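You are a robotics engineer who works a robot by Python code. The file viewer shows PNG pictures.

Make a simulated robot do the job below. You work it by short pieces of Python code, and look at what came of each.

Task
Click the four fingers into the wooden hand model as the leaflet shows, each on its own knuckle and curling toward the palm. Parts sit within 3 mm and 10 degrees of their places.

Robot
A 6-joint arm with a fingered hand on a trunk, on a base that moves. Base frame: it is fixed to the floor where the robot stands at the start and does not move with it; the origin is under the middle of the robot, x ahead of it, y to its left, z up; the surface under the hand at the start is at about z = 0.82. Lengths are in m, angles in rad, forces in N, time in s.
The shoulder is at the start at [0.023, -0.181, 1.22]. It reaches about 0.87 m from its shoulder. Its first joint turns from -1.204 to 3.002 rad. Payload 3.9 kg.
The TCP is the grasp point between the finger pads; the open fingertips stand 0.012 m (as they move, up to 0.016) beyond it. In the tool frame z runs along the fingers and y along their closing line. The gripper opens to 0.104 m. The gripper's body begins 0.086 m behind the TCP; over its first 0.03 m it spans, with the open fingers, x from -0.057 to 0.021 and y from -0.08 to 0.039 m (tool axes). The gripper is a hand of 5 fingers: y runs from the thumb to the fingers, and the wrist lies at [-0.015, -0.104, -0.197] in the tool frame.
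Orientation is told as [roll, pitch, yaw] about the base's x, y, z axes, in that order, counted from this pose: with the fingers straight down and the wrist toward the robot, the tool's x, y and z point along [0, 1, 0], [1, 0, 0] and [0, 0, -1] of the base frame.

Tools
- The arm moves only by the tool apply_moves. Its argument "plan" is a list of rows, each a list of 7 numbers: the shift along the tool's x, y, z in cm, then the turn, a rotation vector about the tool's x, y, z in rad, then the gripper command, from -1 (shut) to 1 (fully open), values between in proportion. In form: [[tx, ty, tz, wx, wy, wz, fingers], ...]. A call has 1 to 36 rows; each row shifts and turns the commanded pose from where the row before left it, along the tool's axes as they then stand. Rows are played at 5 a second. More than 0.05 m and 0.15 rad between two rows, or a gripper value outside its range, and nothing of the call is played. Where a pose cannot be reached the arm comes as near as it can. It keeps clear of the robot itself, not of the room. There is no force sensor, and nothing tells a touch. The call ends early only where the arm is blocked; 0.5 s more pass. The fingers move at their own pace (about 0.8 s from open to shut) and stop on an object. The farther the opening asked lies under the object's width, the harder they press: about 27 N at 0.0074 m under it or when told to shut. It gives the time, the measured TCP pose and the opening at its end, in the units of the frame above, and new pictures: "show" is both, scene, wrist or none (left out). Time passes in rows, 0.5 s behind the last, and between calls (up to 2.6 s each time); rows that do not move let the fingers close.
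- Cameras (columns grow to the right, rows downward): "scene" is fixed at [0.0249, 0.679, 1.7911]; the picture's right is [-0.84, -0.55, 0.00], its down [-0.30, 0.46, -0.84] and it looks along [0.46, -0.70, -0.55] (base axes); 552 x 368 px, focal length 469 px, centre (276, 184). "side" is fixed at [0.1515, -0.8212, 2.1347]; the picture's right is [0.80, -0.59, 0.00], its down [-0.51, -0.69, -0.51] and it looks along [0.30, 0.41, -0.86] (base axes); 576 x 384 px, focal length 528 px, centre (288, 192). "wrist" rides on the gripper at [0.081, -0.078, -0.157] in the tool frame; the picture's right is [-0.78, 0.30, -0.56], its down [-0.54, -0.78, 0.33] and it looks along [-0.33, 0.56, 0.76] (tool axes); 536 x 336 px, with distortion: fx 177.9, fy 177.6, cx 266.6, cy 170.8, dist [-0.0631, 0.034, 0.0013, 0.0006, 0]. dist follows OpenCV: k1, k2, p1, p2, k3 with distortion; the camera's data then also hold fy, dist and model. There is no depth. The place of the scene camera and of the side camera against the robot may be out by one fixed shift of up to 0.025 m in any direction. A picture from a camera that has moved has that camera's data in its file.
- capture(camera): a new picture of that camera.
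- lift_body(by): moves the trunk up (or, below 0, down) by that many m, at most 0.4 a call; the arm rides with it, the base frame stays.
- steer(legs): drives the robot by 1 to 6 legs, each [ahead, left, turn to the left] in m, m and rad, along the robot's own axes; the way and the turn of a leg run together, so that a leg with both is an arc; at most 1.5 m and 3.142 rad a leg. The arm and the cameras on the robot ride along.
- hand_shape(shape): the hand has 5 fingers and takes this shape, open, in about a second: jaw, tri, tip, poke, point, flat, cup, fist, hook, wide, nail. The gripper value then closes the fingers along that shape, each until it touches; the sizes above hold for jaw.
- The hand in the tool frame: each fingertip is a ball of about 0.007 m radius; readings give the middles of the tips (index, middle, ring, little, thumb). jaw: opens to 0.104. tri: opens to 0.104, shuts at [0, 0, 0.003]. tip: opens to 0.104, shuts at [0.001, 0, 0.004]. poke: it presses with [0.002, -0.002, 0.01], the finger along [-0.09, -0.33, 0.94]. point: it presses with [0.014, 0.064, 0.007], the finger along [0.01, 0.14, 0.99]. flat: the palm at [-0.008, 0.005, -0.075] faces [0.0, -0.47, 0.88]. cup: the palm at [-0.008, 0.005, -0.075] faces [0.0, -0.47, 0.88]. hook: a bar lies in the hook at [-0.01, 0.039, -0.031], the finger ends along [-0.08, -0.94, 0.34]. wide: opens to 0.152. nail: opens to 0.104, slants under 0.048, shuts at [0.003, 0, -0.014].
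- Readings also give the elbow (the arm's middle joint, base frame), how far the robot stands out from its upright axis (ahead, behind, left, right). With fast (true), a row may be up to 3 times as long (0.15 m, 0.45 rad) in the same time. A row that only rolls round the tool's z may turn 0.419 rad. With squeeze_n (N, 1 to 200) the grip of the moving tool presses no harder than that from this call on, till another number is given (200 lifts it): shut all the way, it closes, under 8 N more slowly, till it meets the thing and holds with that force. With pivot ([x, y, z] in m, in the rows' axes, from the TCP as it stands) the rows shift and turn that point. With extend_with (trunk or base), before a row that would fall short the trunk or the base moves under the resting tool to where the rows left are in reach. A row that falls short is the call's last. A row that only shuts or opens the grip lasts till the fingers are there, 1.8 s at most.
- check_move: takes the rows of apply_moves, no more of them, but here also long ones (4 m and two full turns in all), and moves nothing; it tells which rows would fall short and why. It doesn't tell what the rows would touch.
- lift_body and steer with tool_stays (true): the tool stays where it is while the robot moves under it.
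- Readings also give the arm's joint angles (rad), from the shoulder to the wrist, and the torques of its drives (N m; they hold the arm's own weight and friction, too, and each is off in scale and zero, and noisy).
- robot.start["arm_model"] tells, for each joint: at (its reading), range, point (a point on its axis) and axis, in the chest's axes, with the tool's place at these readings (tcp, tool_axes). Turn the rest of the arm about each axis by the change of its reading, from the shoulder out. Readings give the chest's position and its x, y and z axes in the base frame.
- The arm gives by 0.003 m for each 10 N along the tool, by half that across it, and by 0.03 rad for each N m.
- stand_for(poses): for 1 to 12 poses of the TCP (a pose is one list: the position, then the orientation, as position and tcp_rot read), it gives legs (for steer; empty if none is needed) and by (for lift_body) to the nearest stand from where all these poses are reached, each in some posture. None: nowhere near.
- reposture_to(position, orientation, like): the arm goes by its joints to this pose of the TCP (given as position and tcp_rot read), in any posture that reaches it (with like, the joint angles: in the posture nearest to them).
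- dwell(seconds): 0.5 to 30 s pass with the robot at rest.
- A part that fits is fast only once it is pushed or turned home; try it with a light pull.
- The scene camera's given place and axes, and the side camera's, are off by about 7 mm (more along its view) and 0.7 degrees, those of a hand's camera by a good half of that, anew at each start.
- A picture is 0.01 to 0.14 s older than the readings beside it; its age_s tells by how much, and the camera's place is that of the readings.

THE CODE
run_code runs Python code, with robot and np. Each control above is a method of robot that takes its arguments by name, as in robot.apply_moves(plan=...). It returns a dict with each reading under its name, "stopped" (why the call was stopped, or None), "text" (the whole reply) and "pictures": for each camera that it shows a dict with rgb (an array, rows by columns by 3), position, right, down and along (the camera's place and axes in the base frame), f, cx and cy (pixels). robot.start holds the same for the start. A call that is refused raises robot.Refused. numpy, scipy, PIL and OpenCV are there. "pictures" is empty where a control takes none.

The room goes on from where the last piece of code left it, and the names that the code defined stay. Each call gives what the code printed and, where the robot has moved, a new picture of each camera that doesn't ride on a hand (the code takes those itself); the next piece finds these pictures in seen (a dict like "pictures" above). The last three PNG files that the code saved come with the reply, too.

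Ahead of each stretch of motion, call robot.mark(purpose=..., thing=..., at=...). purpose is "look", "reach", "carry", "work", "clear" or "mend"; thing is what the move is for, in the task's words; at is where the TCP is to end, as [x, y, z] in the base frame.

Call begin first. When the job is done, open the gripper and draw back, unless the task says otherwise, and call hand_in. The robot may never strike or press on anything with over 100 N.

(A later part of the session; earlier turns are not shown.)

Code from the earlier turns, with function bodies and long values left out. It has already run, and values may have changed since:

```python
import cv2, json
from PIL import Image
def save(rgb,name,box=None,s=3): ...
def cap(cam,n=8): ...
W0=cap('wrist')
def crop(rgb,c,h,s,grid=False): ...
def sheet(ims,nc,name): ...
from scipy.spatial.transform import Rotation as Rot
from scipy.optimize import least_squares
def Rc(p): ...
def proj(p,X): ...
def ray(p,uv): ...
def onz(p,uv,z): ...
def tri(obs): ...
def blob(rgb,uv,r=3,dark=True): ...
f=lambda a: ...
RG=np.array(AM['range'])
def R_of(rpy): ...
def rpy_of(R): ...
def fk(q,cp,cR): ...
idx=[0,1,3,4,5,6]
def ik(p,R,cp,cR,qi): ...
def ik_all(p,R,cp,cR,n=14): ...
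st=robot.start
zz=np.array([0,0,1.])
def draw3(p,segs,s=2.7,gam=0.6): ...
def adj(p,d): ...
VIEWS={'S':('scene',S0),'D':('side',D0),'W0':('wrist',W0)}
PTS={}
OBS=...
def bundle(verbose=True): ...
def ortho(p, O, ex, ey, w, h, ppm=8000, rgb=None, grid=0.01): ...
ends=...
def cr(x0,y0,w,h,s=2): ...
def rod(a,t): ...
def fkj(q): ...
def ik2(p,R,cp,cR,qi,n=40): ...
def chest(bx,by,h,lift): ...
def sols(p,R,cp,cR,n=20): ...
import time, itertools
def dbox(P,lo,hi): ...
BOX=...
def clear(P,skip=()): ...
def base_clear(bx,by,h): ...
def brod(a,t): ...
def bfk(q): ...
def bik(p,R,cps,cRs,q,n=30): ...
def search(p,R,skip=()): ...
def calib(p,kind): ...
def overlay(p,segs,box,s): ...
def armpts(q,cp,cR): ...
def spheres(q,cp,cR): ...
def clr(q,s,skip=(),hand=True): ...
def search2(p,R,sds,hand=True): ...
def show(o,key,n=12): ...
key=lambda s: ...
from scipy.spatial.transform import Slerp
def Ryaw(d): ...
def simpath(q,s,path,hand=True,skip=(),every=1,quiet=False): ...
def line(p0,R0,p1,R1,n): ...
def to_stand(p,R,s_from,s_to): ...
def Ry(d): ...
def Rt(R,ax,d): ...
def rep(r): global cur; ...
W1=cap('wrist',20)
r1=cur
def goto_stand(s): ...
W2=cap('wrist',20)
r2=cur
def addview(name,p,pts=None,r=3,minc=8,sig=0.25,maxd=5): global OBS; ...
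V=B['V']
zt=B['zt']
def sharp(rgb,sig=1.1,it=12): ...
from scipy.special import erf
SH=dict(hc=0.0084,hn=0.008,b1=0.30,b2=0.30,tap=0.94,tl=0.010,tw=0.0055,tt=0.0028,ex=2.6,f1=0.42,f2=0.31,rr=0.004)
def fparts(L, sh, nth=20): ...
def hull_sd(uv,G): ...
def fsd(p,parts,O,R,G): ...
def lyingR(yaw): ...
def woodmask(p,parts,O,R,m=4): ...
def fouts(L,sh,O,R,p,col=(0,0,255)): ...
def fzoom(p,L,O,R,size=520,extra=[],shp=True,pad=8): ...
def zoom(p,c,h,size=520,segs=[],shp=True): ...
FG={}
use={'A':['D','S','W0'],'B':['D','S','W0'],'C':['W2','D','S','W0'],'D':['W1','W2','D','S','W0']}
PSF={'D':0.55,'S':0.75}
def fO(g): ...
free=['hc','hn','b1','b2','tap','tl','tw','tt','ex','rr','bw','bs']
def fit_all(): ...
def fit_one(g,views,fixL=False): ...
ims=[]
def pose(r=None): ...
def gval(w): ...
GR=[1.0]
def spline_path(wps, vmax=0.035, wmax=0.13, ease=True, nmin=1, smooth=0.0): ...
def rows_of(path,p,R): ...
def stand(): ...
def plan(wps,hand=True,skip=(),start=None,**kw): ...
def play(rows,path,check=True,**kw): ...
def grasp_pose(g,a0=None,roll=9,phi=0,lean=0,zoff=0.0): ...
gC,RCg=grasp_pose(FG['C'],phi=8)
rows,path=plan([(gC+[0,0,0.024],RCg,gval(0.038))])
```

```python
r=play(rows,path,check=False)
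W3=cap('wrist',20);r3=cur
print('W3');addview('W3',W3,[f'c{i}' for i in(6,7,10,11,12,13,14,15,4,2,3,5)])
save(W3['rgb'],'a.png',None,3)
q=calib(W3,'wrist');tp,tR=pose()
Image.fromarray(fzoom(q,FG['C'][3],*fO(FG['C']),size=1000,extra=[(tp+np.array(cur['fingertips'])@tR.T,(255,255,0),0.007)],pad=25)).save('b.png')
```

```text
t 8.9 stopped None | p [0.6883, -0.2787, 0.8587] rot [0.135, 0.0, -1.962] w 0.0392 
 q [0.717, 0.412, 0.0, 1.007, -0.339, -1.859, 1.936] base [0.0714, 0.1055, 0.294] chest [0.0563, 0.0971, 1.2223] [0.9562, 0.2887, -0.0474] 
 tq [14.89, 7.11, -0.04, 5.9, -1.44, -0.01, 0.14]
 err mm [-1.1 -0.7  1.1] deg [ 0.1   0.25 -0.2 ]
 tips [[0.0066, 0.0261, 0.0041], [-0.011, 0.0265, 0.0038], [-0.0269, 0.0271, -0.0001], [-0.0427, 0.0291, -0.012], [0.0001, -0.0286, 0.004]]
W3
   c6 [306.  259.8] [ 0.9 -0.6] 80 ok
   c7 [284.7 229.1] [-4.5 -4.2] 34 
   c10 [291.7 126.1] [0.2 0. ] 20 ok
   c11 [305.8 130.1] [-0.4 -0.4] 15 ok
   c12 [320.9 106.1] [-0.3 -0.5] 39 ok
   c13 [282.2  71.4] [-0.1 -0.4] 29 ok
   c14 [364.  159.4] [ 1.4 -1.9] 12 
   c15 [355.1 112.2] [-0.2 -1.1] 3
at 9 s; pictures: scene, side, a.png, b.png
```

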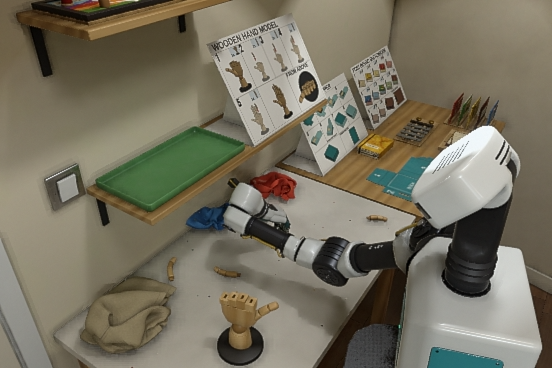

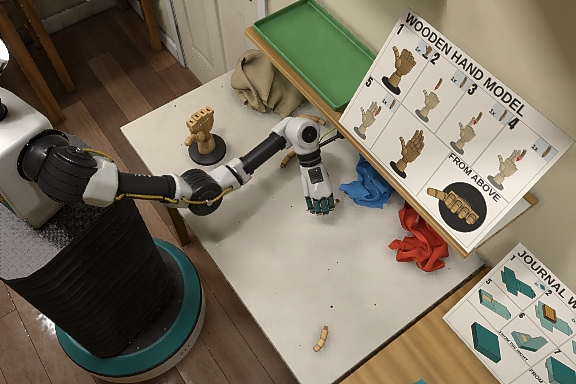

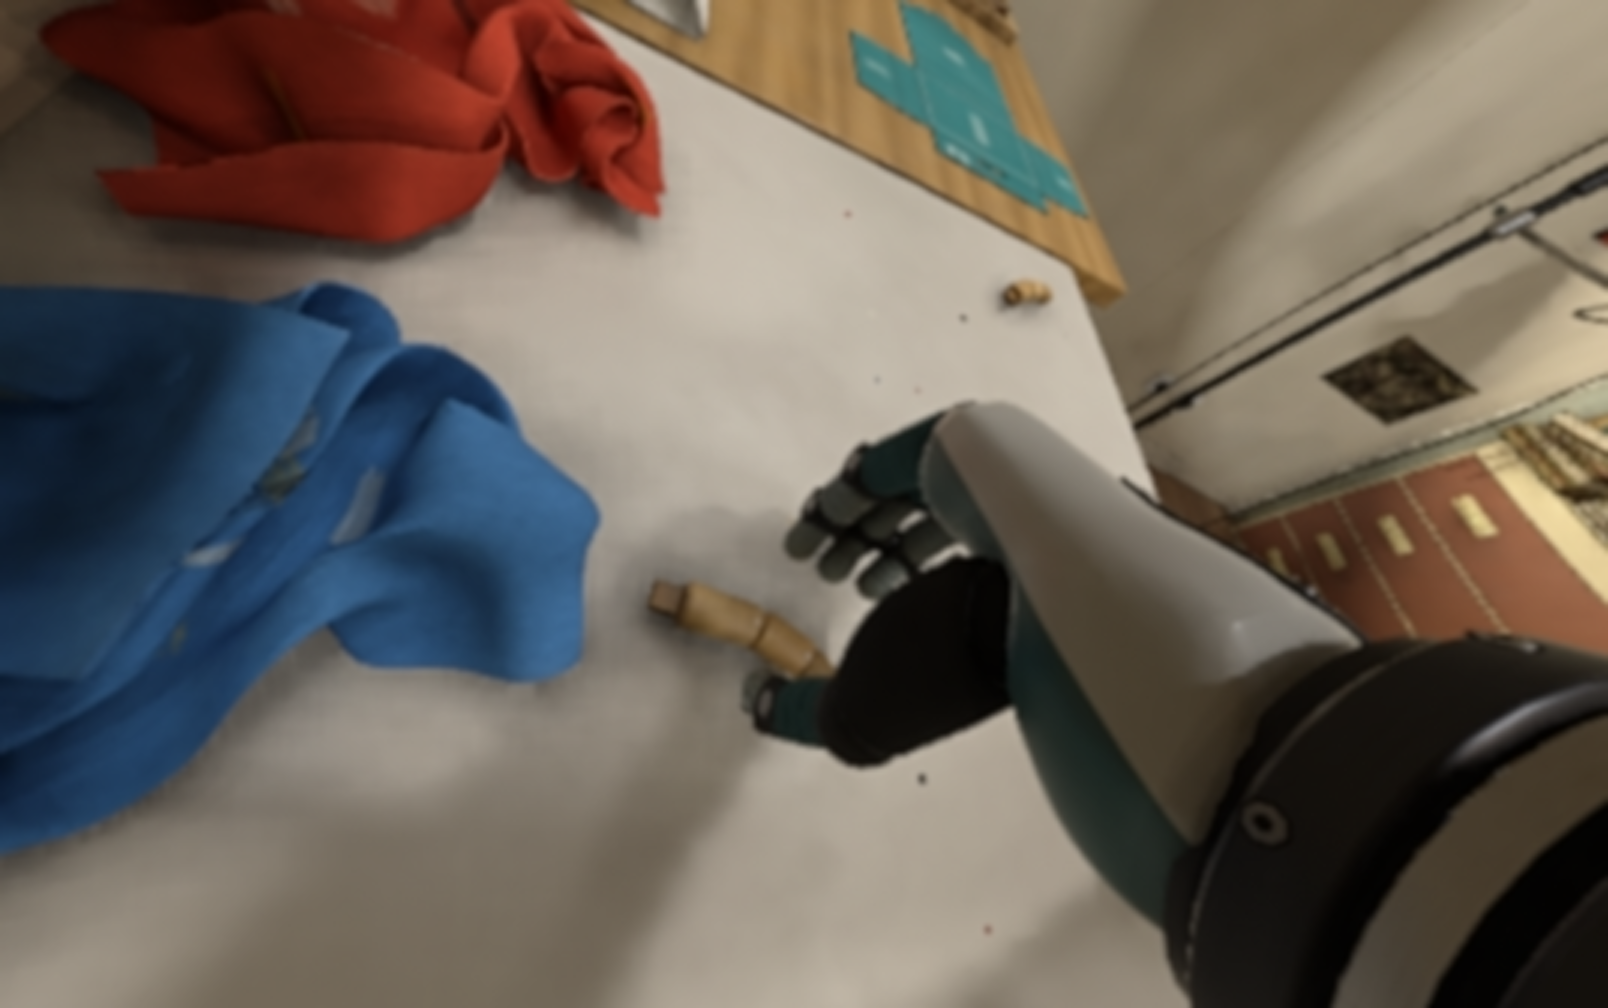

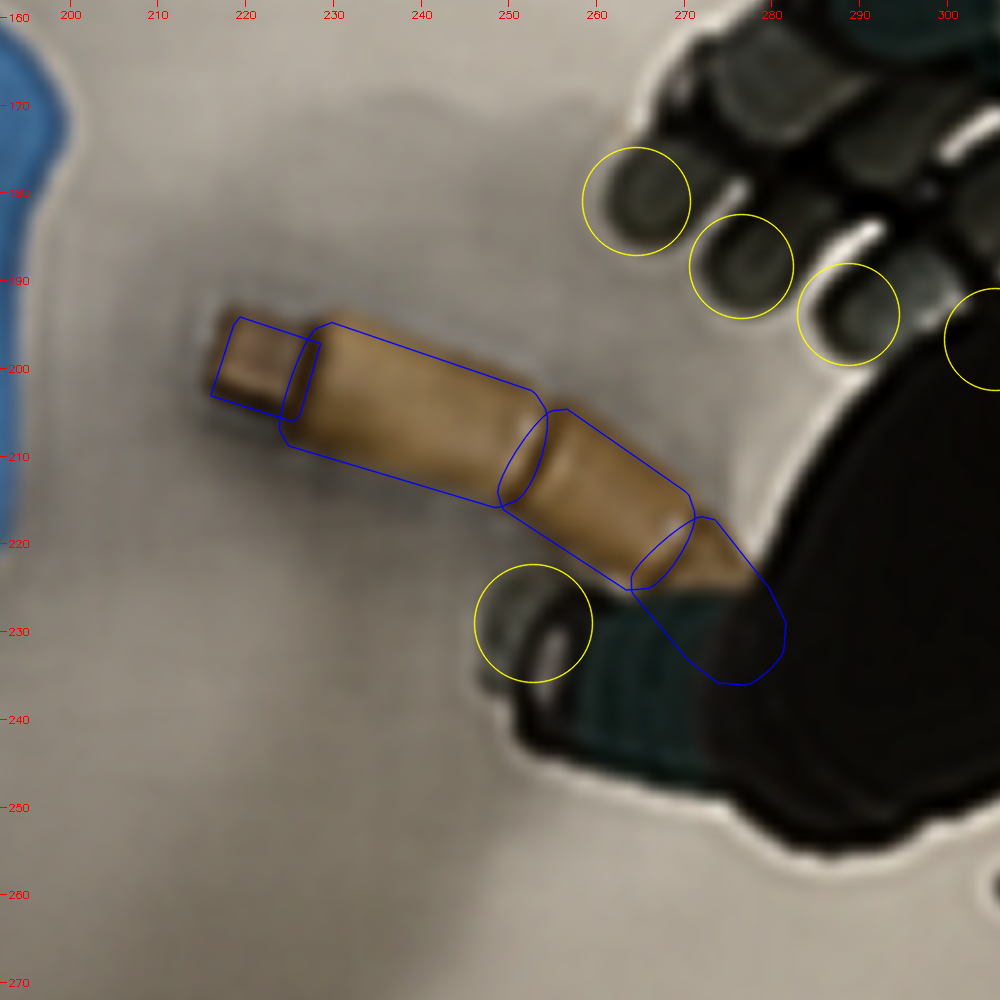

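```python
B=bundle();V=B['V'];zt=B['zt']
FG['C']=fit_one(FG['C'],[(V['W2'],'W2')],True);print(FG['C'])
gC,RCg=grasp_pose(FG['C'],phi=8,zoff=0.001);gC=gC+RCg@[0.0,0.0005,0];print(gC)
rows,path=plan([(gC,RCg,GR[0])],vmax=0.012)
r=play(rows,path,check=False)
W4=cap('wrist',16);r4=cur
q=calib(W4,'wrist');tp,tR=pose()
Image.fromarray(fzoom(q,FG['C'][3],*fO(FG['C']),size=1000,extra=[(tp+np.array(cur['fingertips'])@tR.T,(255,255,0),0.007)],pad=25)).save('b.png')
print(tp+np.array(cur['fingertips'])@tR.T)
```

```text
cost 15.015450794791544 192 zt 0.8220477957541066 shift [0.0111 0.0038 0.0126]
{'scene': array([-0.0022, -0.0017,  0.0059,  0.0012, -0.0039,  0.0076]), 'side': array([-0.0023, -0.0002, -0.0026, -0.0022, -0.0004,  0.0009]), 'wrist': array([0.0009, 0.0012, 0.0026, 0.001 , 0.    , 0.0012])}
S 17 rms 0.08 [] 
D 20 rms 0.09 [] 
W0 11 rms 0.17 [] [ 0.     -0.     -0.      0.0002 -0.0001 -0.0002]
W1 4 rms 0.09 [] [-0.0001  0.      0.0001 -0.      0.0003  0.0002]
W2 8 rms 0.23 [] [ 0.0001 -0.0001 -0.0001 -0.0008  0.0002  0.0014]
W3 5 rms 0.15 [] [-0.      0.0001  0.      0.0007 -0.0004 -0.0012]
[ 0.7212 -0.2856  2.9106  0.077 ]
[ 0.689  -0.2785  0.8353]
3 rows [ 0.71  0.4   0.93 -0.33 -1.78  1.97] {'mg': 0.18, 'sv': 0.067, 'e': 0.0, 'shelf': 0.048}
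t 9.9 stopped None | p [0.6909, -0.2772, 0.8368] rot [0.144, 0.001, -1.963] w 0.0373 
 q [0.703, 0.398, 0.0, 0.956, -0.339, -1.794, 1.976] base [0.0715, 0.1055, 0.294] chest [0.0566, 0.0972, 1.2223] [0.9562, 0.2887, -0.0477] 
 tq [14.38, 7.27, 0.18, 6.6, -1.42, -0.07, 0.2]
 err mm [1.9 1.3 1.5] deg [-0.04 -0.25 -0.24]
 tips [[0.0066, 0.0261, 0.0041], [-0.0108, 0.0261, 0.0035], [-0.0269, 0.0271, -0.0001], [-0.0419, 0.0272, -0.0123], [0.0003, -0.0269, 0.0041]]
[[ 0.6875 -0.304   0.8337]
 [ 0.6715 -0.2974  0.8318]
 [ 0.6559 -0.2921  0.833 ]
 [ 0.6406 -0.2858  0.8429]
 [ 0.702  -0.2527  0.8328]]
at 10 s; pictures: scene, side, b.png
```

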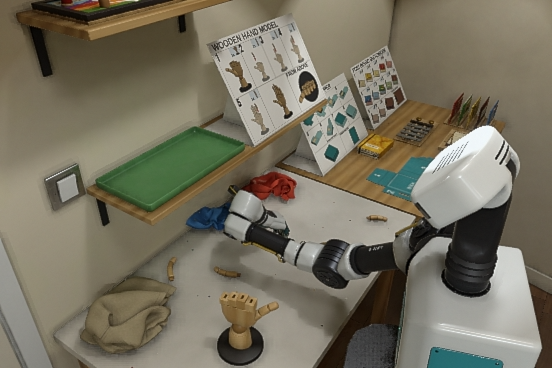

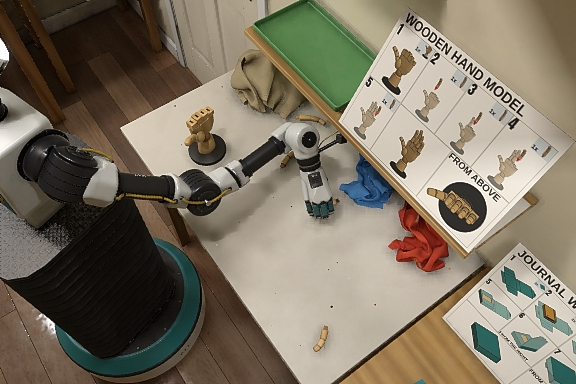

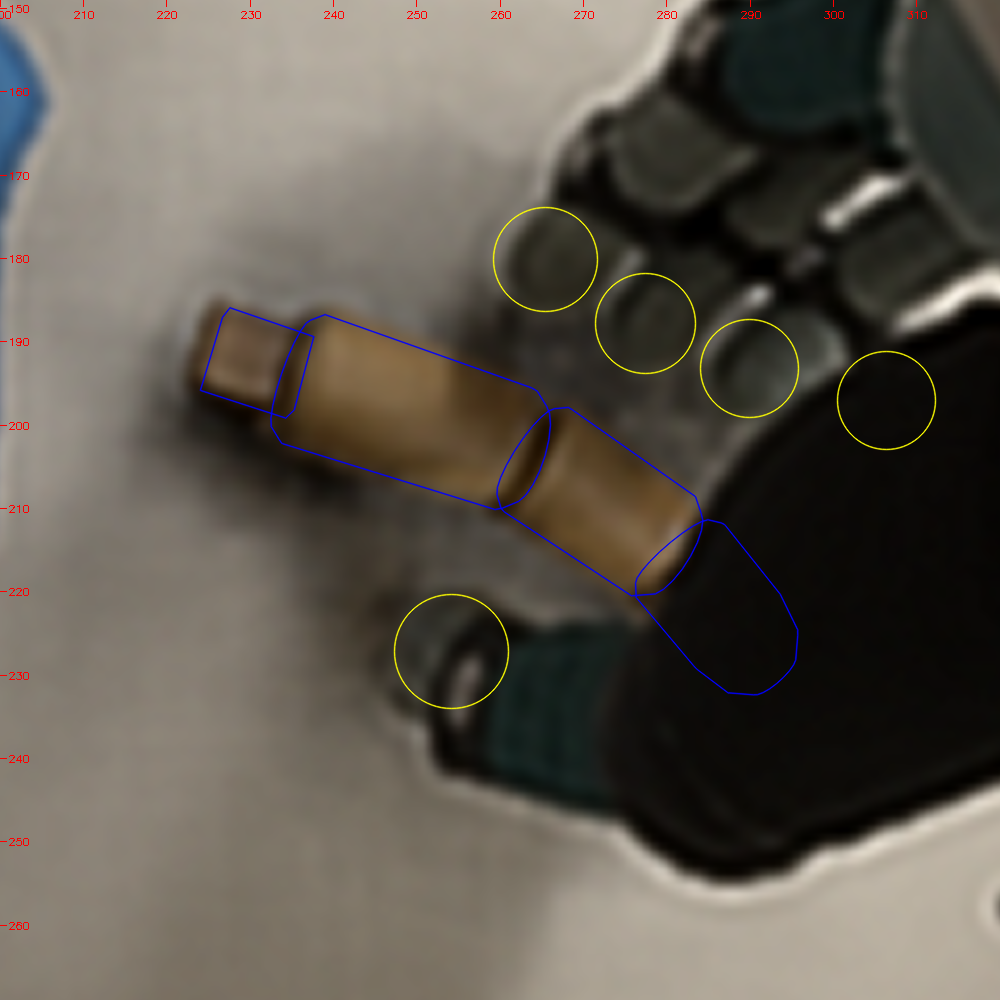

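```python
def camtool(r,p):
    tp,tR=pose(r);return tR.T@(p['position']-tp),tR.T@Rc(p).T
for r_,p_ in((st,st['pictures']['wrist']),(st,W0),(r1,W1),(r2,W2),(r3,W3),(r4,W4)):
    a,b=camtool(r_,p_);print(a*1e3,np.degrees(Rot.from_matrix(camtool(st,W0)[1].T@b).as_rotvec()))
CT=camtool(st,W0)
def tool_from_cam(p):
    R=Rc(p).T@CT[1].T;return p['position']-R@CT[0],R
for p_ in(W3,W4): a,b=tool_from_cam(p_);print(a,rpy_of(b))
print([robot.capture(camera='wrist')['pictures']['wrist']['position'] for i in range(3)])
print(robot.capture(camera='wrist')['text'])
print(gC,rpy_of(RCg))
```

```text
[  82.938   -78.2569 -157.8004] [0. 0. 0.]
[  82.938   -78.2569 -157.8004] [0. 0. 0.]
[  79.3571  -77.5463 -157.7144] [-0.1836 -0.128   0.1337]
[  80.7263  -78.2517 -157.1473] [-0.1182  0.011   0.1318]
[  80.8506  -77.6047 -157.9555] [-0.0722 -0.1407  0.098 ]
[  79.9737  -76.9712 -154.5462] [-0.0831 -0.1751  0.1173]
[ 0.6866 -0.2783  0.8583] [ 0.1375  0.0019 -1.9629]
[ 0.6887 -0.2772  0.8328] [ 0.1471  0.0033 -1.964 ]
[array([ 0.7729, -0.228 ,  1.0013]), array([ 0.7729, -0.228 ,  1.0013]), array([ 0.7729, -0.228 ,  1.0013])]
taken
[ 0.689  -0.2785  0.8353] [ 0.1396  0.     -1.9588]
at 10 s; pictures: none, as the robot has not moved
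```

```python
cts=[camtool(r_,p_) for r_,p_ in((st,W0),(r1,W1),(r2,W2),(r3,W3),(r4,W4))]
CT=(np.array([0.0808,-0.0778,-0.1572]),Rot.from_matrix([c[1] for c in cts]).mean().as_matrix())
for r_,p_ in((st,W0),(r1,W1),(r2,W2),(r3,W3),(r4,W4)):
    a,b=tool_from_cam(p_);f_=armpts(r_['joint angles'],np.array(r_['chest position']),np.array(r_['chest axes']).T)
    print(a,'read-cam',((np.array(r_['position'])-a)*1e3).round(1),'fk-cam',((f_[2]-a)*1e3).round(1),np.degrees(Rot.from_matrix(f_[3]@b.T).as_rotvec()).round(2))
addview('W4',W4,[f'c{i}' for i in(6,10,11,12,13)],minc=6)
B=bundle();V=B['V'];zt=B['zt']
Image.fromarray(cv2.resize(W4['rgb'],None,fx=3,fy=3,interpolation=cv2.INTER_CUBIC)).save('a.png')
```

```text
[ 0.4894 -0.2745  1.0649] read-cam [ 0.1 -2.  -0.9] fk-cam [-1.4  1.4  3.2] [-0.2  -0.07 -0.01]
[ 0.442  -0.5334  0.8994] read-cam [ 1.  -1.   0.4] fk-cam [0.6 2.1 3.1] [-0.06 -0.14  0.14]
[ 0.6483 -0.2773  0.899 ] read-cam [ 0.2 -0.5 -0. ] fk-cam [-1.8  0.7  4.1] [-0.05 -0.1  -0.04]
[ 0.6883 -0.2789  0.8594] read-cam [-0.   0.2 -0.7] fk-cam [-1.8  3.   2.4] [-0.21  0.02 -0.02]
[ 0.6905 -0.2778  0.8339] read-cam [0.4 0.6 2.9] fk-cam [-2.2  2.9  3.5] [-0.13 -0.04  0.07]
   c6 [322.3 258.3] [-1.  -0.3] 79 ok
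   c10 [301.4 116.8] [-0.9 -0. ] 26 ok
   c11 [315.7 121.1] [-0.9  0.1] 16 ok
   c12 [330.   97.4] [-0.5  0.2] 38 ok
   c13 [289.3  61. ] [-0.5 -0. ] 24 ok
cost 17.00529562359329 208 zt 0.8213448263231429 shift [0.0109 0.004  0.0127]
{'scene': array([-0.0025, -0.0017,  0.0057,  0.0013, -0.0039,  0.0073]), 'side': array([-0.0024, -0.    , -0.0029, -0.0021, -0.0009,  0.0007]), 'wrist': array([ 0.0008,  0.0013,  0.003 ,  0.0008, -0.0001,  0.0009])}
S 17 rms 0.08 [] 
D 20 rms 0.09 [] 
W0 11 rms 0.17 [] [ 0.     -0.     -0.      0.0004 -0.     -0.0003]
W1 4 rms 0.09 [] [-0.0001 -0.      0.0002 -0.0002  0.0003  0.0002]
W2 8 rms 0.24 [] [ 0.     -0.0001  0.     -0.0007  0.0005  0.0012]
W3 5 rms 0.16 [] [-0.0002  0.0001  0.0001  0.0006  0.0003 -0.0013]
W4 5 rms 0.08 [] [ 0.0003  0.0001 -0.0002  0.     -0.0012  0.0002]
at 10 s; pictures: a.png
```

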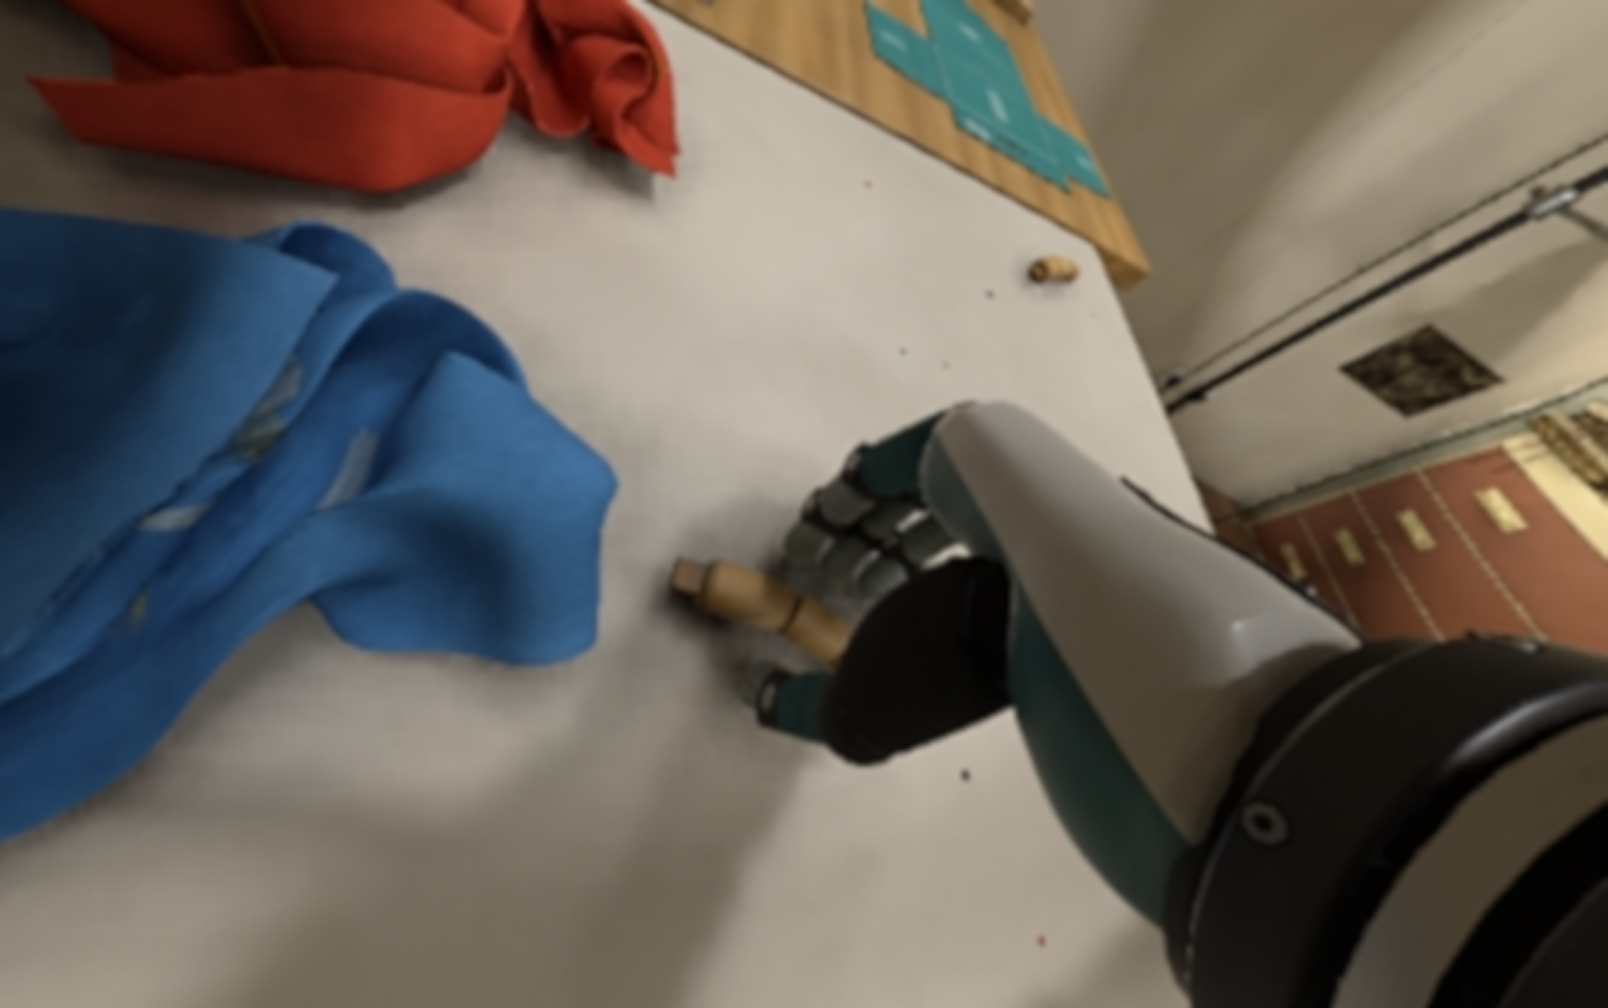

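```python
def pose(r=None):
    if r is not None: return np.array(r['position']),R_of(r['tcp_rot'])
    a,b=tool_from_cam(robot.capture(camera='wrist')['pictures']['wrist']);return a,b
gg=gval(0.007)
rows=[[0,0,0,0,0,0,gval(0.026)],[0,0,0,0,0,0,gval(0.017)],[0,0,0,0,0,0,gg],[0,0,0,0,0,0,gg]]
r=rep(robot.apply_moves(plan=rows));GR[0]=gg;print(r['fingertips'])
W5=cap('wrist',16);r5=cur
q=calib(W5,'wrist');tp,tR=pose();print(tp)
Image.fromarray(fzoom(q,FG['C'][3],*fO(FG['C']),size=1000,extra=[(tp+np.array(cur['fingertips'])@tR.T,(255,255,0),0.007)],pad=25)).save('b.png')
```

```text
t 11.9 stopped None | p [0.6906, -0.2779, 0.8345] rot [0.145, 0.001, -1.963] w 0.0139 
 q [0.703, 0.4, 0.0, 0.958, -0.339, -1.794, 1.976] base [0.0715, 0.1055, 0.294] chest [0.0563, 0.0973, 1.2223] [0.9563, 0.2887, -0.0474] 
 tq [13.88, 7.35, 0.11, 5.89, -1.17, -0.16, 0.11]
[[0.0056, 0.0138, 0.004], [-0.0105, 0.0135, 0.0039], [-0.027, 0.0099, 0.0006], [-0.0437, 0.011, -0.0121], [-0.0005, -0.0123, 0.002]]
[ 0.6913 -0.2775  0.8361]
at 12 s; pictures: scene, side, b.png
```

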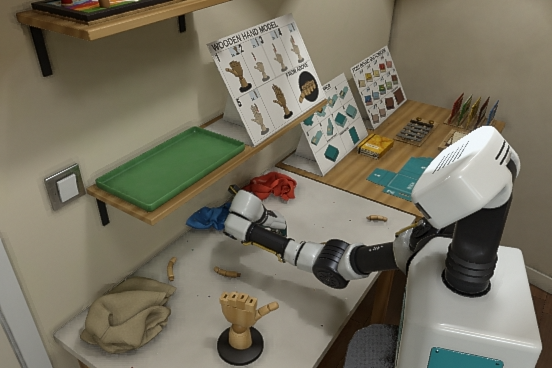

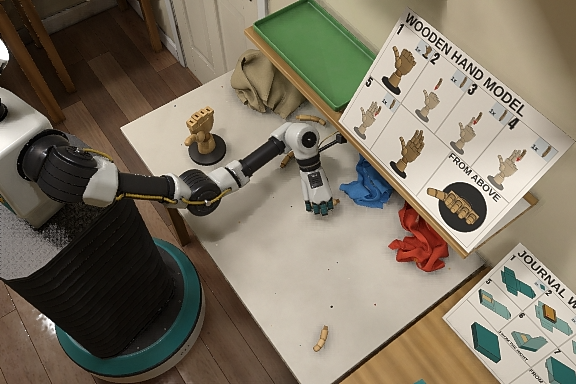

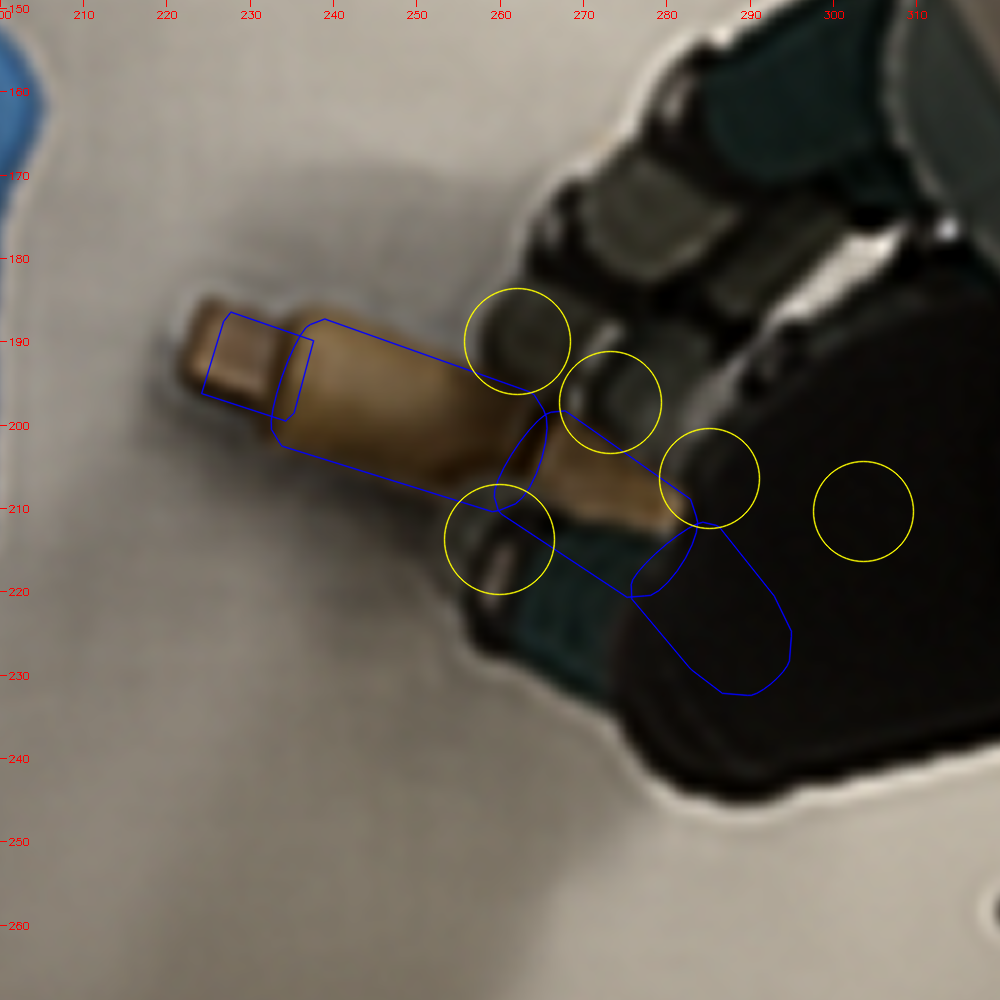

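```python
BOX['model']=([0.48,0.072,0.82],[0.565,0.12,1.0]);BOX['mthumb']=([0.44,0.04,0.82],[0.48,0.09,0.985])
SL=np.array([B['X']['slot%d'%k] for k in range(4)]);print(SL)
nn=SL[3]-SL[0];nn[2]=0;nn/=np.linalg.norm(nn);cc=np.array([nn[1],-nn[0],0]);RM=np.c_[zz,cc,nn];print(np.degrees(np.arctan2(nn[1],nn[0])),np.linalg.det(RM))
def ins_pose(k,a0=0.032,roll=9,phi=0,lean=0,up=0):
    d=RM@rod(zz,np.radians(roll));T=Rt(Rt(np.c_[-d[:,0],-d[:,1],d[:,2]],'y',phi),'x',lean)
    return SL[k]+[0,0,a0+up]-T@[0,0,0.004],T
tests=[ins_pose(0,phi=8),ins_pose(0,phi=8,up=0.1),ins_pose(1,a0=.037,up=0.0),ins_pose(1,a0=.037,up=0.07),ins_pose(2,up=0.08),ins_pose(3,a0=.026,phi=10),ins_pose(3,a0=.026,phi=10,up=0.1)]
out=[]
for s in itertools.product([-0.12,-0.08,-0.04,0],[0.08,0.12,0.16,0.2,0.25],[0.1,0.2,0.3,0.4,0.5],[0]):
    q=np.array([0,0.5,0,2.2,1.0,-0.55,-1.9]);mg=9;svm=9;cl=9;ok=True;qq=[]
    for p,R in tests:
        q,e,P,sv=ik2(p,R,*chest(*s),q);ok&=e<5e-4;mg=min(mg,np.minimum(q[idx]-RG[idx,0],RG[idx,1]-q[idx]).min());svm=min(svm,sv);cl=min(cl,clr(q,s,hand=False)['self']);qq.append(q[idx].round(2))
    if ok and mg>0.12 and cl>0.0: out.append((s,mg,svm,cl,qq))
for o in sorted(out,key=lambda o:-o[2])[:22]: print(o[0],'mg %.2f sv %.3f cl %.3f'%o[1:4],o[4][0],o[4][1],o[4][5])
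```

```text
[[0.4911 0.0852 0.9939]
 [0.5124 0.0899 0.9985]
 [0.5332 0.0954 0.9931]
 [0.554  0.1003 0.9854]]
13.50271762091347 0.9999999999999998
(-0.12, 0.16, 0.1, 0) mg 0.40 sv 0.058 cl 0.000 [ 0.31  0.25  2.01  1.19 -0.92 -2.  ] [ 0.48  0.26  2.11  1.07 -1.07 -1.72] [ 0.49  0.16  1.73  1.19 -0.97 -2.11]
(-0.12, 0.2, 0.1, 0) mg 0.41 sv 0.052 cl 0.042 [ 0.29  0.42  1.99  1.36 -0.83 -2.01] [ 0.45  0.46  2.1   1.23 -0.95 -1.72] [ 0.48  0.29  1.72  1.32 -0.94 -2.13]
(-0.12, 0.08, 0.4, 0) mg 0.23 sv 0.049 cl 0.047 [ 0.09  0.44  2.18  0.88 -0.63 -1.65] [ 0.27  0.51  2.29  0.78 -0.83 -1.37] [ 0.29  0.38  1.93  0.99 -0.7  -1.8 ]
(-0.08, 0.2, 0.1, 0) mg 0.26 sv 0.048 cl 0.036 [ 0.16  0.49  2.14  1.34 -0.76 -1.94] [ 0.33  0.55  2.25  1.21 -0.88 -1.62] [ 0.36  0.33  1.89  1.3  -0.91 -2.04]
(-0.12, 0.16, 0.2, 0) mg 0.33 sv 0.048 cl 0.041 [ 0.21  0.45  2.08  1.22 -0.74 -1.9 ] [ 0.38  0.49  2.18  1.09 -0.89 -1.6 ] [ 0.41  0.33  1.81  1.24 -0.85 -2.03]
(-0.08, 0.12, 0.3, 0) mg 0.13 sv 0.048 cl 0.042 [ 0.02  0.46  2.27  0.98 -0.65 -1.7 ] [ 0.21  0.55  2.38  0.86 -0.82 -1.38] [ 0.23  0.36  2.03  1.06 -0.75 -1.83]
(-0.12, 0.12, 0.3, 0) mg 0.27 sv 0.047 cl 0.043 [ 0.14  0.45  2.14  1.06 -0.68 -1.77] [ 0.32  0.51  2.24  0.94 -0.85 -1.48] [ 0.34  0.36  1.88  1.12 -0.77 -1.92]
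(-0.12, 0.25, 0.1, 0) mg 0.46 sv 0.046 cl 0.085 [ 0.26  0.64  1.94  1.62 -0.73 -2.11] [ 0.4   0.71  2.05  1.48 -0.79 -1.78] [ 0.47  0.45  1.67  1.51 -0.91 -2.18]
(-0.08, 0.16, 0.2, 0) mg 0.19 sv 0.046 cl 0.039 [ 0.08  0.49  2.22  1.17 -0.69 -1.82] [ 0.26  0.56  2.33  1.04 -0.83 -1.49] [ 0.29  0.35  1.97  1.19 -0.82 -1.94]
(-0.12, 0.08, 0.5, 0) mg 0.20 sv 0.044 cl 0.107 [-0.06  0.65  2.21  0.7  -0.4  -1.35] [ 0.07  0.84  2.31  0.58 -0.54 -0.99] [ 0.16  0.57  1.99  0.95 -0.52 -1.62]
(-0.04, 0.2, 0.1, 0) mg 0.12 sv 0.042 cl 0.045 [ 0.02  0.57  2.27  1.31 -0.67 -1.88] [ 0.2   0.67  2.39  1.17 -0.76 -1.51] [ 0.24  0.37  2.05  1.28 -0.87 -1.97]
(-0.12, 0.2, 0.2, 0) mg 0.35 sv 0.038 cl 0.083 [ 0.16  0.65  2.06  1.43 -0.61 -1.95] [ 0.31  0.74  2.17  1.28 -0.7  -1.6 ] [ 0.38  0.47  1.8   1.4  -0.8  -2.06]
(-0.08, 0.25, 0.1, 0) mg 0.31 sv 0.037 cl 0.094 [ 0.11  0.77  2.09  1.66 -0.59 -2.07] [ 0.25  0.89  2.2   1.5  -0.61 -1.69] [ 0.34  0.52  1.85  1.52 -0.84 -2.11]
(-0.12, 0.12, 0.4, 0) mg 0.23 sv 0.036 cl 0.101 [-0.01  0.67  2.18  0.97 -0.44 -1.56] [ 0.14  0.82  2.29  0.83 -0.56 -1.2 ] [ 0.22  0.55  1.95  1.14 -0.6  -1.79]
(-0.12, 0.16, 0.3, 0) mg 0.27 sv 0.034 cl 0.093 [ 0.07  0.68  2.13  1.22 -0.5  -1.76] [ 0.22  0.79  2.24  1.07 -0.61 -1.4 ] [ 0.3   0.52  1.88  1.29 -0.69 -1.93]
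(-0.08, 0.16, 0.3, 0) mg 0.15 sv 0.032 cl 0.103 [-0.08  0.74  2.26  1.09 -0.41 -1.63] [ 0.05  0.92  2.37  0.89 -0.48 -1.18] [ 0.17  0.56  2.04  1.22 -0.63 -1.83]
(-0.08, 0.2, 0.2, 0) mg 0.21 sv 0.031 cl 0.095 [ 0.01  0.75  2.2   1.38 -0.48 -1.85] [ 0.15  0.89  2.31  1.19 -0.54 -1.44] [ 0.25  0.53  1.96  1.37 -0.73 -1.97]
(-0.12, 0.25, 0.2, 0) mg 0.40 sv 0.027 cl 0.136 [ 0.1   0.93  1.99  1.86 -0.46 -2.18] [ 0.2   1.08  2.11  1.67 -0.43 -1.77] [ 0.36  0.65  1.75  1.64 -0.75 -2.16]
(-0.04, 0.25, 0.1, 0) mg 0.17 sv 0.019 cl 0.118 [-0.06  0.96  2.22  1.76 -0.38 -2.09] [ 0.03  1.19  2.34  1.51 -0.27 -1.58] [ 0.2   0.6   2.01  1.53 -0.74 -2.04]
(-0.12, 0.2, 0.3, 0) mg 0.30 sv 0.017 cl 0.144 [-0.03  0.95  2.11  1.53 -0.29 -1.88] [ 0.05  1.14  2.22  1.19 -0.27 -1.33] [ 0.25  0.68  1.86  1.49 -0.61 -2.  ]
(-0.12, 0.16, 0.4, 0) mg 0.31 sv 0.013 cl 0.159 [-0.15  0.94  2.17  1.02 -0.18 -1.44] [-0.12  1.19  2.2   0.42 -0.13 -0.61] [ 0.15  0.74  1.95  1.33 -0.47 -1.83]
at 12 s; pictures: none, as the robot has not moved
```

```python
tp,tR=pose()
rows,path=plan([(tp+[0,0,0.02],tR,GR[0]),([0.655,-0.265,0.89],Ry(-20)@Ryaw(-100),GR[0]),([0.635,-0.22,0.91],Ry(-24)@Ryaw(-62),GR[0]),([0.645,-0.16,0.925],Ry(-22)@Ryaw(-20),GR[0])],vmax=0.02,wmax=0.14)
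simpath(np.array(cur['joint angles']),stand(),[(a,b) for a,b,_ in path],every=2)
def camview(p,R): 
    q=dict(W0);Rcam=(R@CT[1]).T;q['right'],q['down'],q['along']=Rcam;q['position']=p+R@CT[0];return calib(q,'wrist')
cv_=camview(*path[-1][:2]);O,R=fO(FG['B']);print(cv_['position'],proj(cv_,O+fparts(0.075,SH)[1]@R.T),proj(cv_,SL))
```

```text
15 rows [-0.04  0.64  2.09 -0.08 -1.2   1.02] {'mg': 0.14, 'sv': 0.058, 'e': 0.0001, 'shelf': 0.036, 'leaf': 0.055}
0 [ 0.691 -0.277  0.846] [ 0.72  0.41  0.95 -0.33 -1.8   1.96] e 0.0001 mg 0.21 sv 0.069 shelf 0.055
2 [ 0.671 -0.271  0.875] [ 0.51  0.47  1.36 -0.24 -1.87  1.92] e 0.0001 mg 0.14 sv 0.085 shelf 0.049
4 [ 0.652 -0.257  0.893] [ 0.31  0.53  1.68 -0.19 -1.82  1.88] e 0.0000 mg 0.19 sv 0.078 shelf 0.043
6 [ 0.644 -0.239  0.901] [ 0.19  0.54  1.83 -0.23 -1.7   1.73] e 0.0000 mg 0.31 sv 0.074 shelf 0.069
8 [ 0.635 -0.221  0.91 ] [ 0.06  0.57  1.96 -0.24 -1.55  1.59] e 0.0000 mg 0.45 sv 0.067 table 0.083
10 [ 0.639 -0.199  0.915] [ 0.01  0.58  2.02 -0.22 -1.42  1.39] e 0.0000 mg 0.50 sv 0.064 mthumb 0.083
12 [ 0.642 -0.177  0.921] [-0.02  0.61  2.06 -0.15 -1.29  1.19] e 0.0000 mg 0.45 sv 0.061 mthumb 0.085
14 [ 0.645 -0.16   0.925] [-0.04  0.64  2.09 -0.08 -1.2   1.02] e 0.0000 mg 0.43 sv 0.058 mthumb 0.089
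[ 0.5449 -0.0599  1.0516] [[178.0391 214.3512]
 [170.4722 194.7302]
 [170.5725 181.4139]
 [175.2119 171.9649]] [[  662.7272    53.4494]
 [  830.426     85.4371]
 [ 1828.7515    78.5065]
 [10665.1348   277.5034]]
at 12 s; pictures: none, as the robot has not moved
```

```python
robot.mark(purpose='carry',thing='index finger',at=[0.487,0.084,1.026])
r=play(rows,path)
W6=cap('wrist',24);r6=cur;D6=cap('side');S6=cap('scene')
save(W6['rgb'],'a.png',None,3)
```

```text
check: every row is in reach
fingertips at the last pose, as now bent (base frame): [[0.659, -0.16, 0.926], [0.654, -0.176, 0.924], [0.644, -0.189, 0.923], [0.635, -0.205, 0.934], [0.634, -0.157, 0.918]]
t 15.3 stopped None | p [0.6418, -0.1624, 0.924] rot [0.137, -0.354, -0.37] w 0.0057 
 q [-0.049, 0.639, 0.0, 2.101, -0.077, -1.211, 1.023] base [0.0715, 0.1055, 0.294] chest [0.0541, 0.0958, 1.2223] [0.9563, 0.2887, -0.0463] 
 tq [5.94, 9.72, 0.1, 6.23, -1.28, 0.7, 0.19]
 err mm [-3.6 -2.5 -1.9] deg [0.2  0.28 0.25]
 tips [[0.0054, 0.0095, 0.0037], [-0.0113, 0.0102, 0.0041], [-0.0277, 0.0113, 0.0006], [-0.043, 0.0131, -0.0125], [0.0008, -0.011, 0.0022]]
at 15 s; pictures: scene, side, a.png
```

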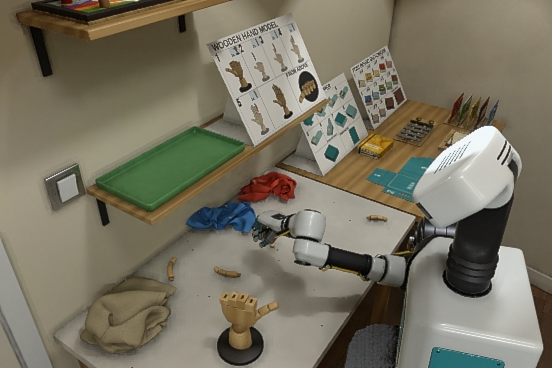

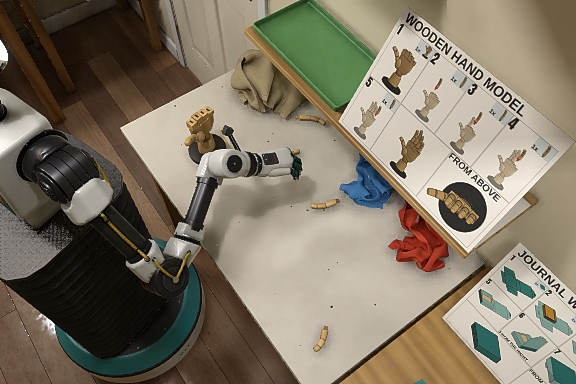

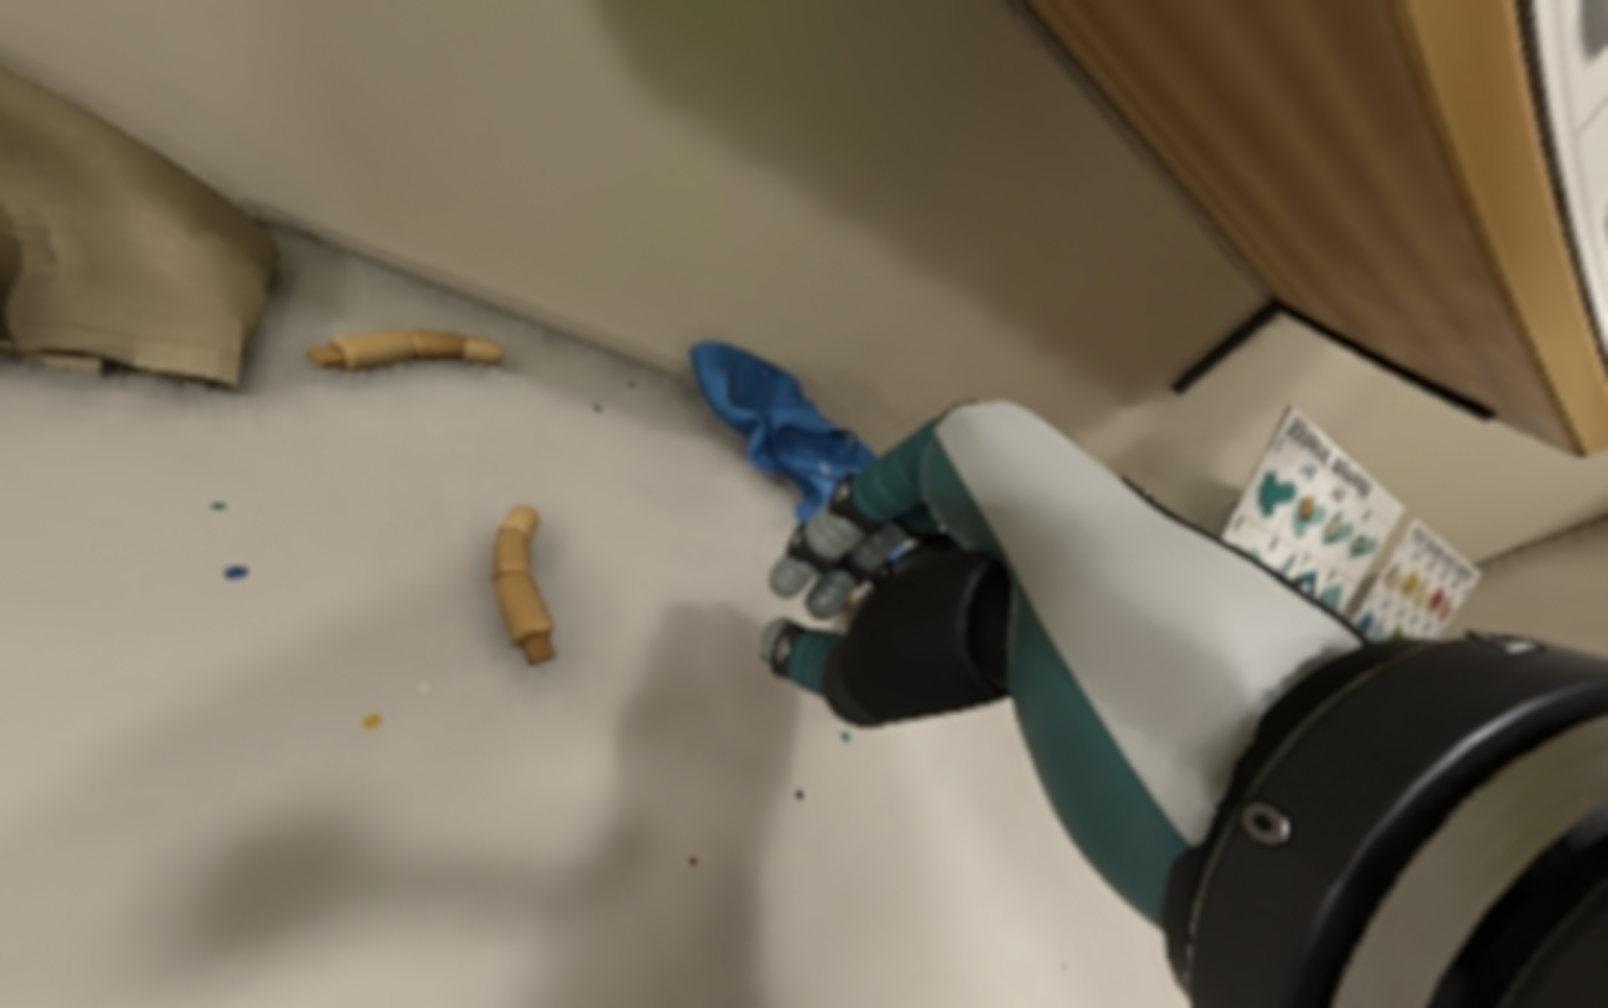

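```python
addview('W6',W6,[f'c{i}' for i in(2,3,4,5,6,7)],r=4)
addview('W5',W5,[f'c{i}' for i in(6,10,11,12,13)],minc=6)
import inspect
def bundle(verbose=True):
    names=list(PTS); wv=[v for v in VIEWS if VIEWS[v][0]=='wrist']
    def unpack(x):
        C={'scene':x[0:6],'side':x[6:12],'wrist':x[12:18]}; sh=x[18:21]; zt=x[21]
        o=22; V={}
        for v,(k,p) in VIEWS.items():
            q=adj(p,C[k])
            if k!='wrist': q['position']=q['position']+sh
            else:
                j=wv.index(v); q=adj(q,x[o+6*j:o+6*j+6])
            V[v]=q
        o+=6*len(wv); X={n:x[o+3*i:o+3*i+3] for i,n in enumerate(names)}
        return C,sh,zt,V,X,x[22:o].reshape(-1,6)
    OB={v:[o for o in OBS if o[0]==v] for v in VIEWS}
    def res(x):
        C,sh,zt,V,X,dv=unpack(x); r=[]
        for v,ob in OB.items():
            if ob: r.append(((proj(V[v],np.array([X[o[1]] for o in ob]))-np.array([o[2] for o in ob]))/np.array([o[3] for o in ob])[:,None]).ravel())
        for k in('scene','side'): r.append(C[k]/np.array([.005,.005,.009,.009,.009,.009]))
        r.append(C['wrist']/np.array([.002,.002,.004,.005,.005,.005])); r.append(sh/0.015); r.append([(zt-0.82)/0.003])
        r.append((dv/np.array([.0008]*3+[.002]*3)).ravel())
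        r.append([(X[n][2]-zt-0.0007)/0.0005 for n in names if PTS[n][1]])
        for fn in EXTRA: r.append(fn(C,V,X,zt))
        return np.concatenate(r)
    x0=np.r_[np.zeros(21),0.82,np.zeros(6*len(wv)),np.concatenate([PTS[n][0] for n in names])]
    r=least_squares(res,x0,loss='soft_l1',f_scale=1.5,x_scale=0.001,max_nfev=25)
    C,sh,zt,V,X,dv=unpack(r.x)
    for n in names: PTS[n]=(X[n],PTS[n][1])
    sd=np.sqrt(np.diag(np.linalg.pinv(r.jac.T@r.jac)))
    if verbose:
        print('cost %.1f'%r.cost,len(r.fun),'zt %.4f +- %.4f'%(zt,sd[21]),'shift',sh);print(C['wrist'],'+-',sd[12:18])
        for v in V:
            e=[(o[1],np.round(proj(V[v],X[o[1]])[0]-o[2],1)) for o in OBS if o[0]==v]
            if e and (verbose>1 or v in list(V)[-3:]): print(v,len(e),'rms',np.sqrt(np.mean([a[1]**2 for a in e])).round(2),[a for a in e if np.abs(a[1]).max()>0.8], dv[wv.index(v)] if v in wv else '')
    return dict(C=C,sh=sh,zt=zt,V=V,X=X)
EXTRA=[]
B=bundle(2);V=B['V'];zt=B['zt']
def with_rgb(v,p): q=dict(V[v]);q['rgb']=p['rgb'];return q
gold=fit_one(FG['C'],[(V['D'],'D')],True);gnew=fit_one(FG['C'],[(with_rgb('D',D6),'D')],True);print(gold,gnew)
print('B length',fit_one(FG['B'],[(V['W6'],'W6')]),'A',fit_one(FG['A'],[(V['W6'],'W6')]),'C',fit_one(FG['C'],[(V['W2'],'W2')]))
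O,R=fO(FG['C'])
sheet([zoom(V[v],(255,203),38,780,fouts(0.077,SH,O,R,V[v])[:0]) for v in('W4','W5')],2,'a.png')
sheet([zoom(V['D'],(324,204),20,520),zoom(with_rgb('D',D6),(324,204),20,520),fzoom(V['W6'],FG['B'][3],*fO(FG['B']))],3,'b.png')
```

```text
c2 [ 78.7 188.8] [-0.5  1.6] 95 ok
   c3 [ 73.1 166.8] [-0.7  1.5] 60 ok
   c4 [198.8 135. ] [-0.1  0.5] 34 
   c5 [124.  237.9] [-0.3  2.1] 41 ok
   c6 [265.4 262.7] [0.7 1.8] 62 ok
   c7 [281.2 243.8] [0.1 1.4] 40 
   c6 [321.1 258. ] [-0.   0.4] 82 ok
   c10 [301.  117.8] [-0.5 -0.5] 23 ok
   c11 [315.2 122.1] [-0.4 -0.5] 26 ok
   c12 [329.7  98.4] [-0.3 -0.6] 41 ok
   c13 [289.3  62.3] [-0.5 -0.8] 29 ok
cost 18.9 238 zt 0.8198 +- 0.0015 shift [0.0118 0.0026 0.0102]
[0.0004 0.0013 0.0051 0.001  0.0004 0.0016] +- [0.0011 0.0009 0.0016 0.002  0.0022 0.0022]
S 17 rms 0.07 [] 
D 20 rms 0.09 [] 
W0 11 rms 0.17 [] [ 0.0002  0.0004 -0.0003  0.0009  0.0001  0.0001]
W1 4 rms 0.04 [] [-0.0003  0.0001  0.0002 -0.      0.0007  0.0003]
W2 8 rms 0.25 [('c6', array([ 0.9, -0.2]))] [ 0.0003 -0.0002 -0.0001 -0.001   0.0003  0.0018]
W3 5 rms 0.13 [] [-0.0005  0.0001 -0.0002  0.0003  0.0001 -0.0012]
W4 5 rms 0.09 [] [ 0.0003  0.0001 -0.0007 -0.0003 -0.0006  0.0006]
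W6 4 rms 0.05 [] [-0.0004 -0.0003  0.0005 -0.0007  0.0003 -0.0003]
W5 5 rms 0.07 [] [ 0.0004  0.      0.001   0.0009 -0.0008 -0.001 ]
[ 0.723  -0.2867  2.9216  0.077 ] [ 0.724  -0.2867  2.948   0.077 ]
B length [ 0.6762 -0.0938  0.4398  0.074 ] A [ 0.8259  0.0226 -0.6833  0.088 ] C [ 0.7213 -0.2864  2.9115  0.0768]
at 15 s; pictures: a.png, b.png
```

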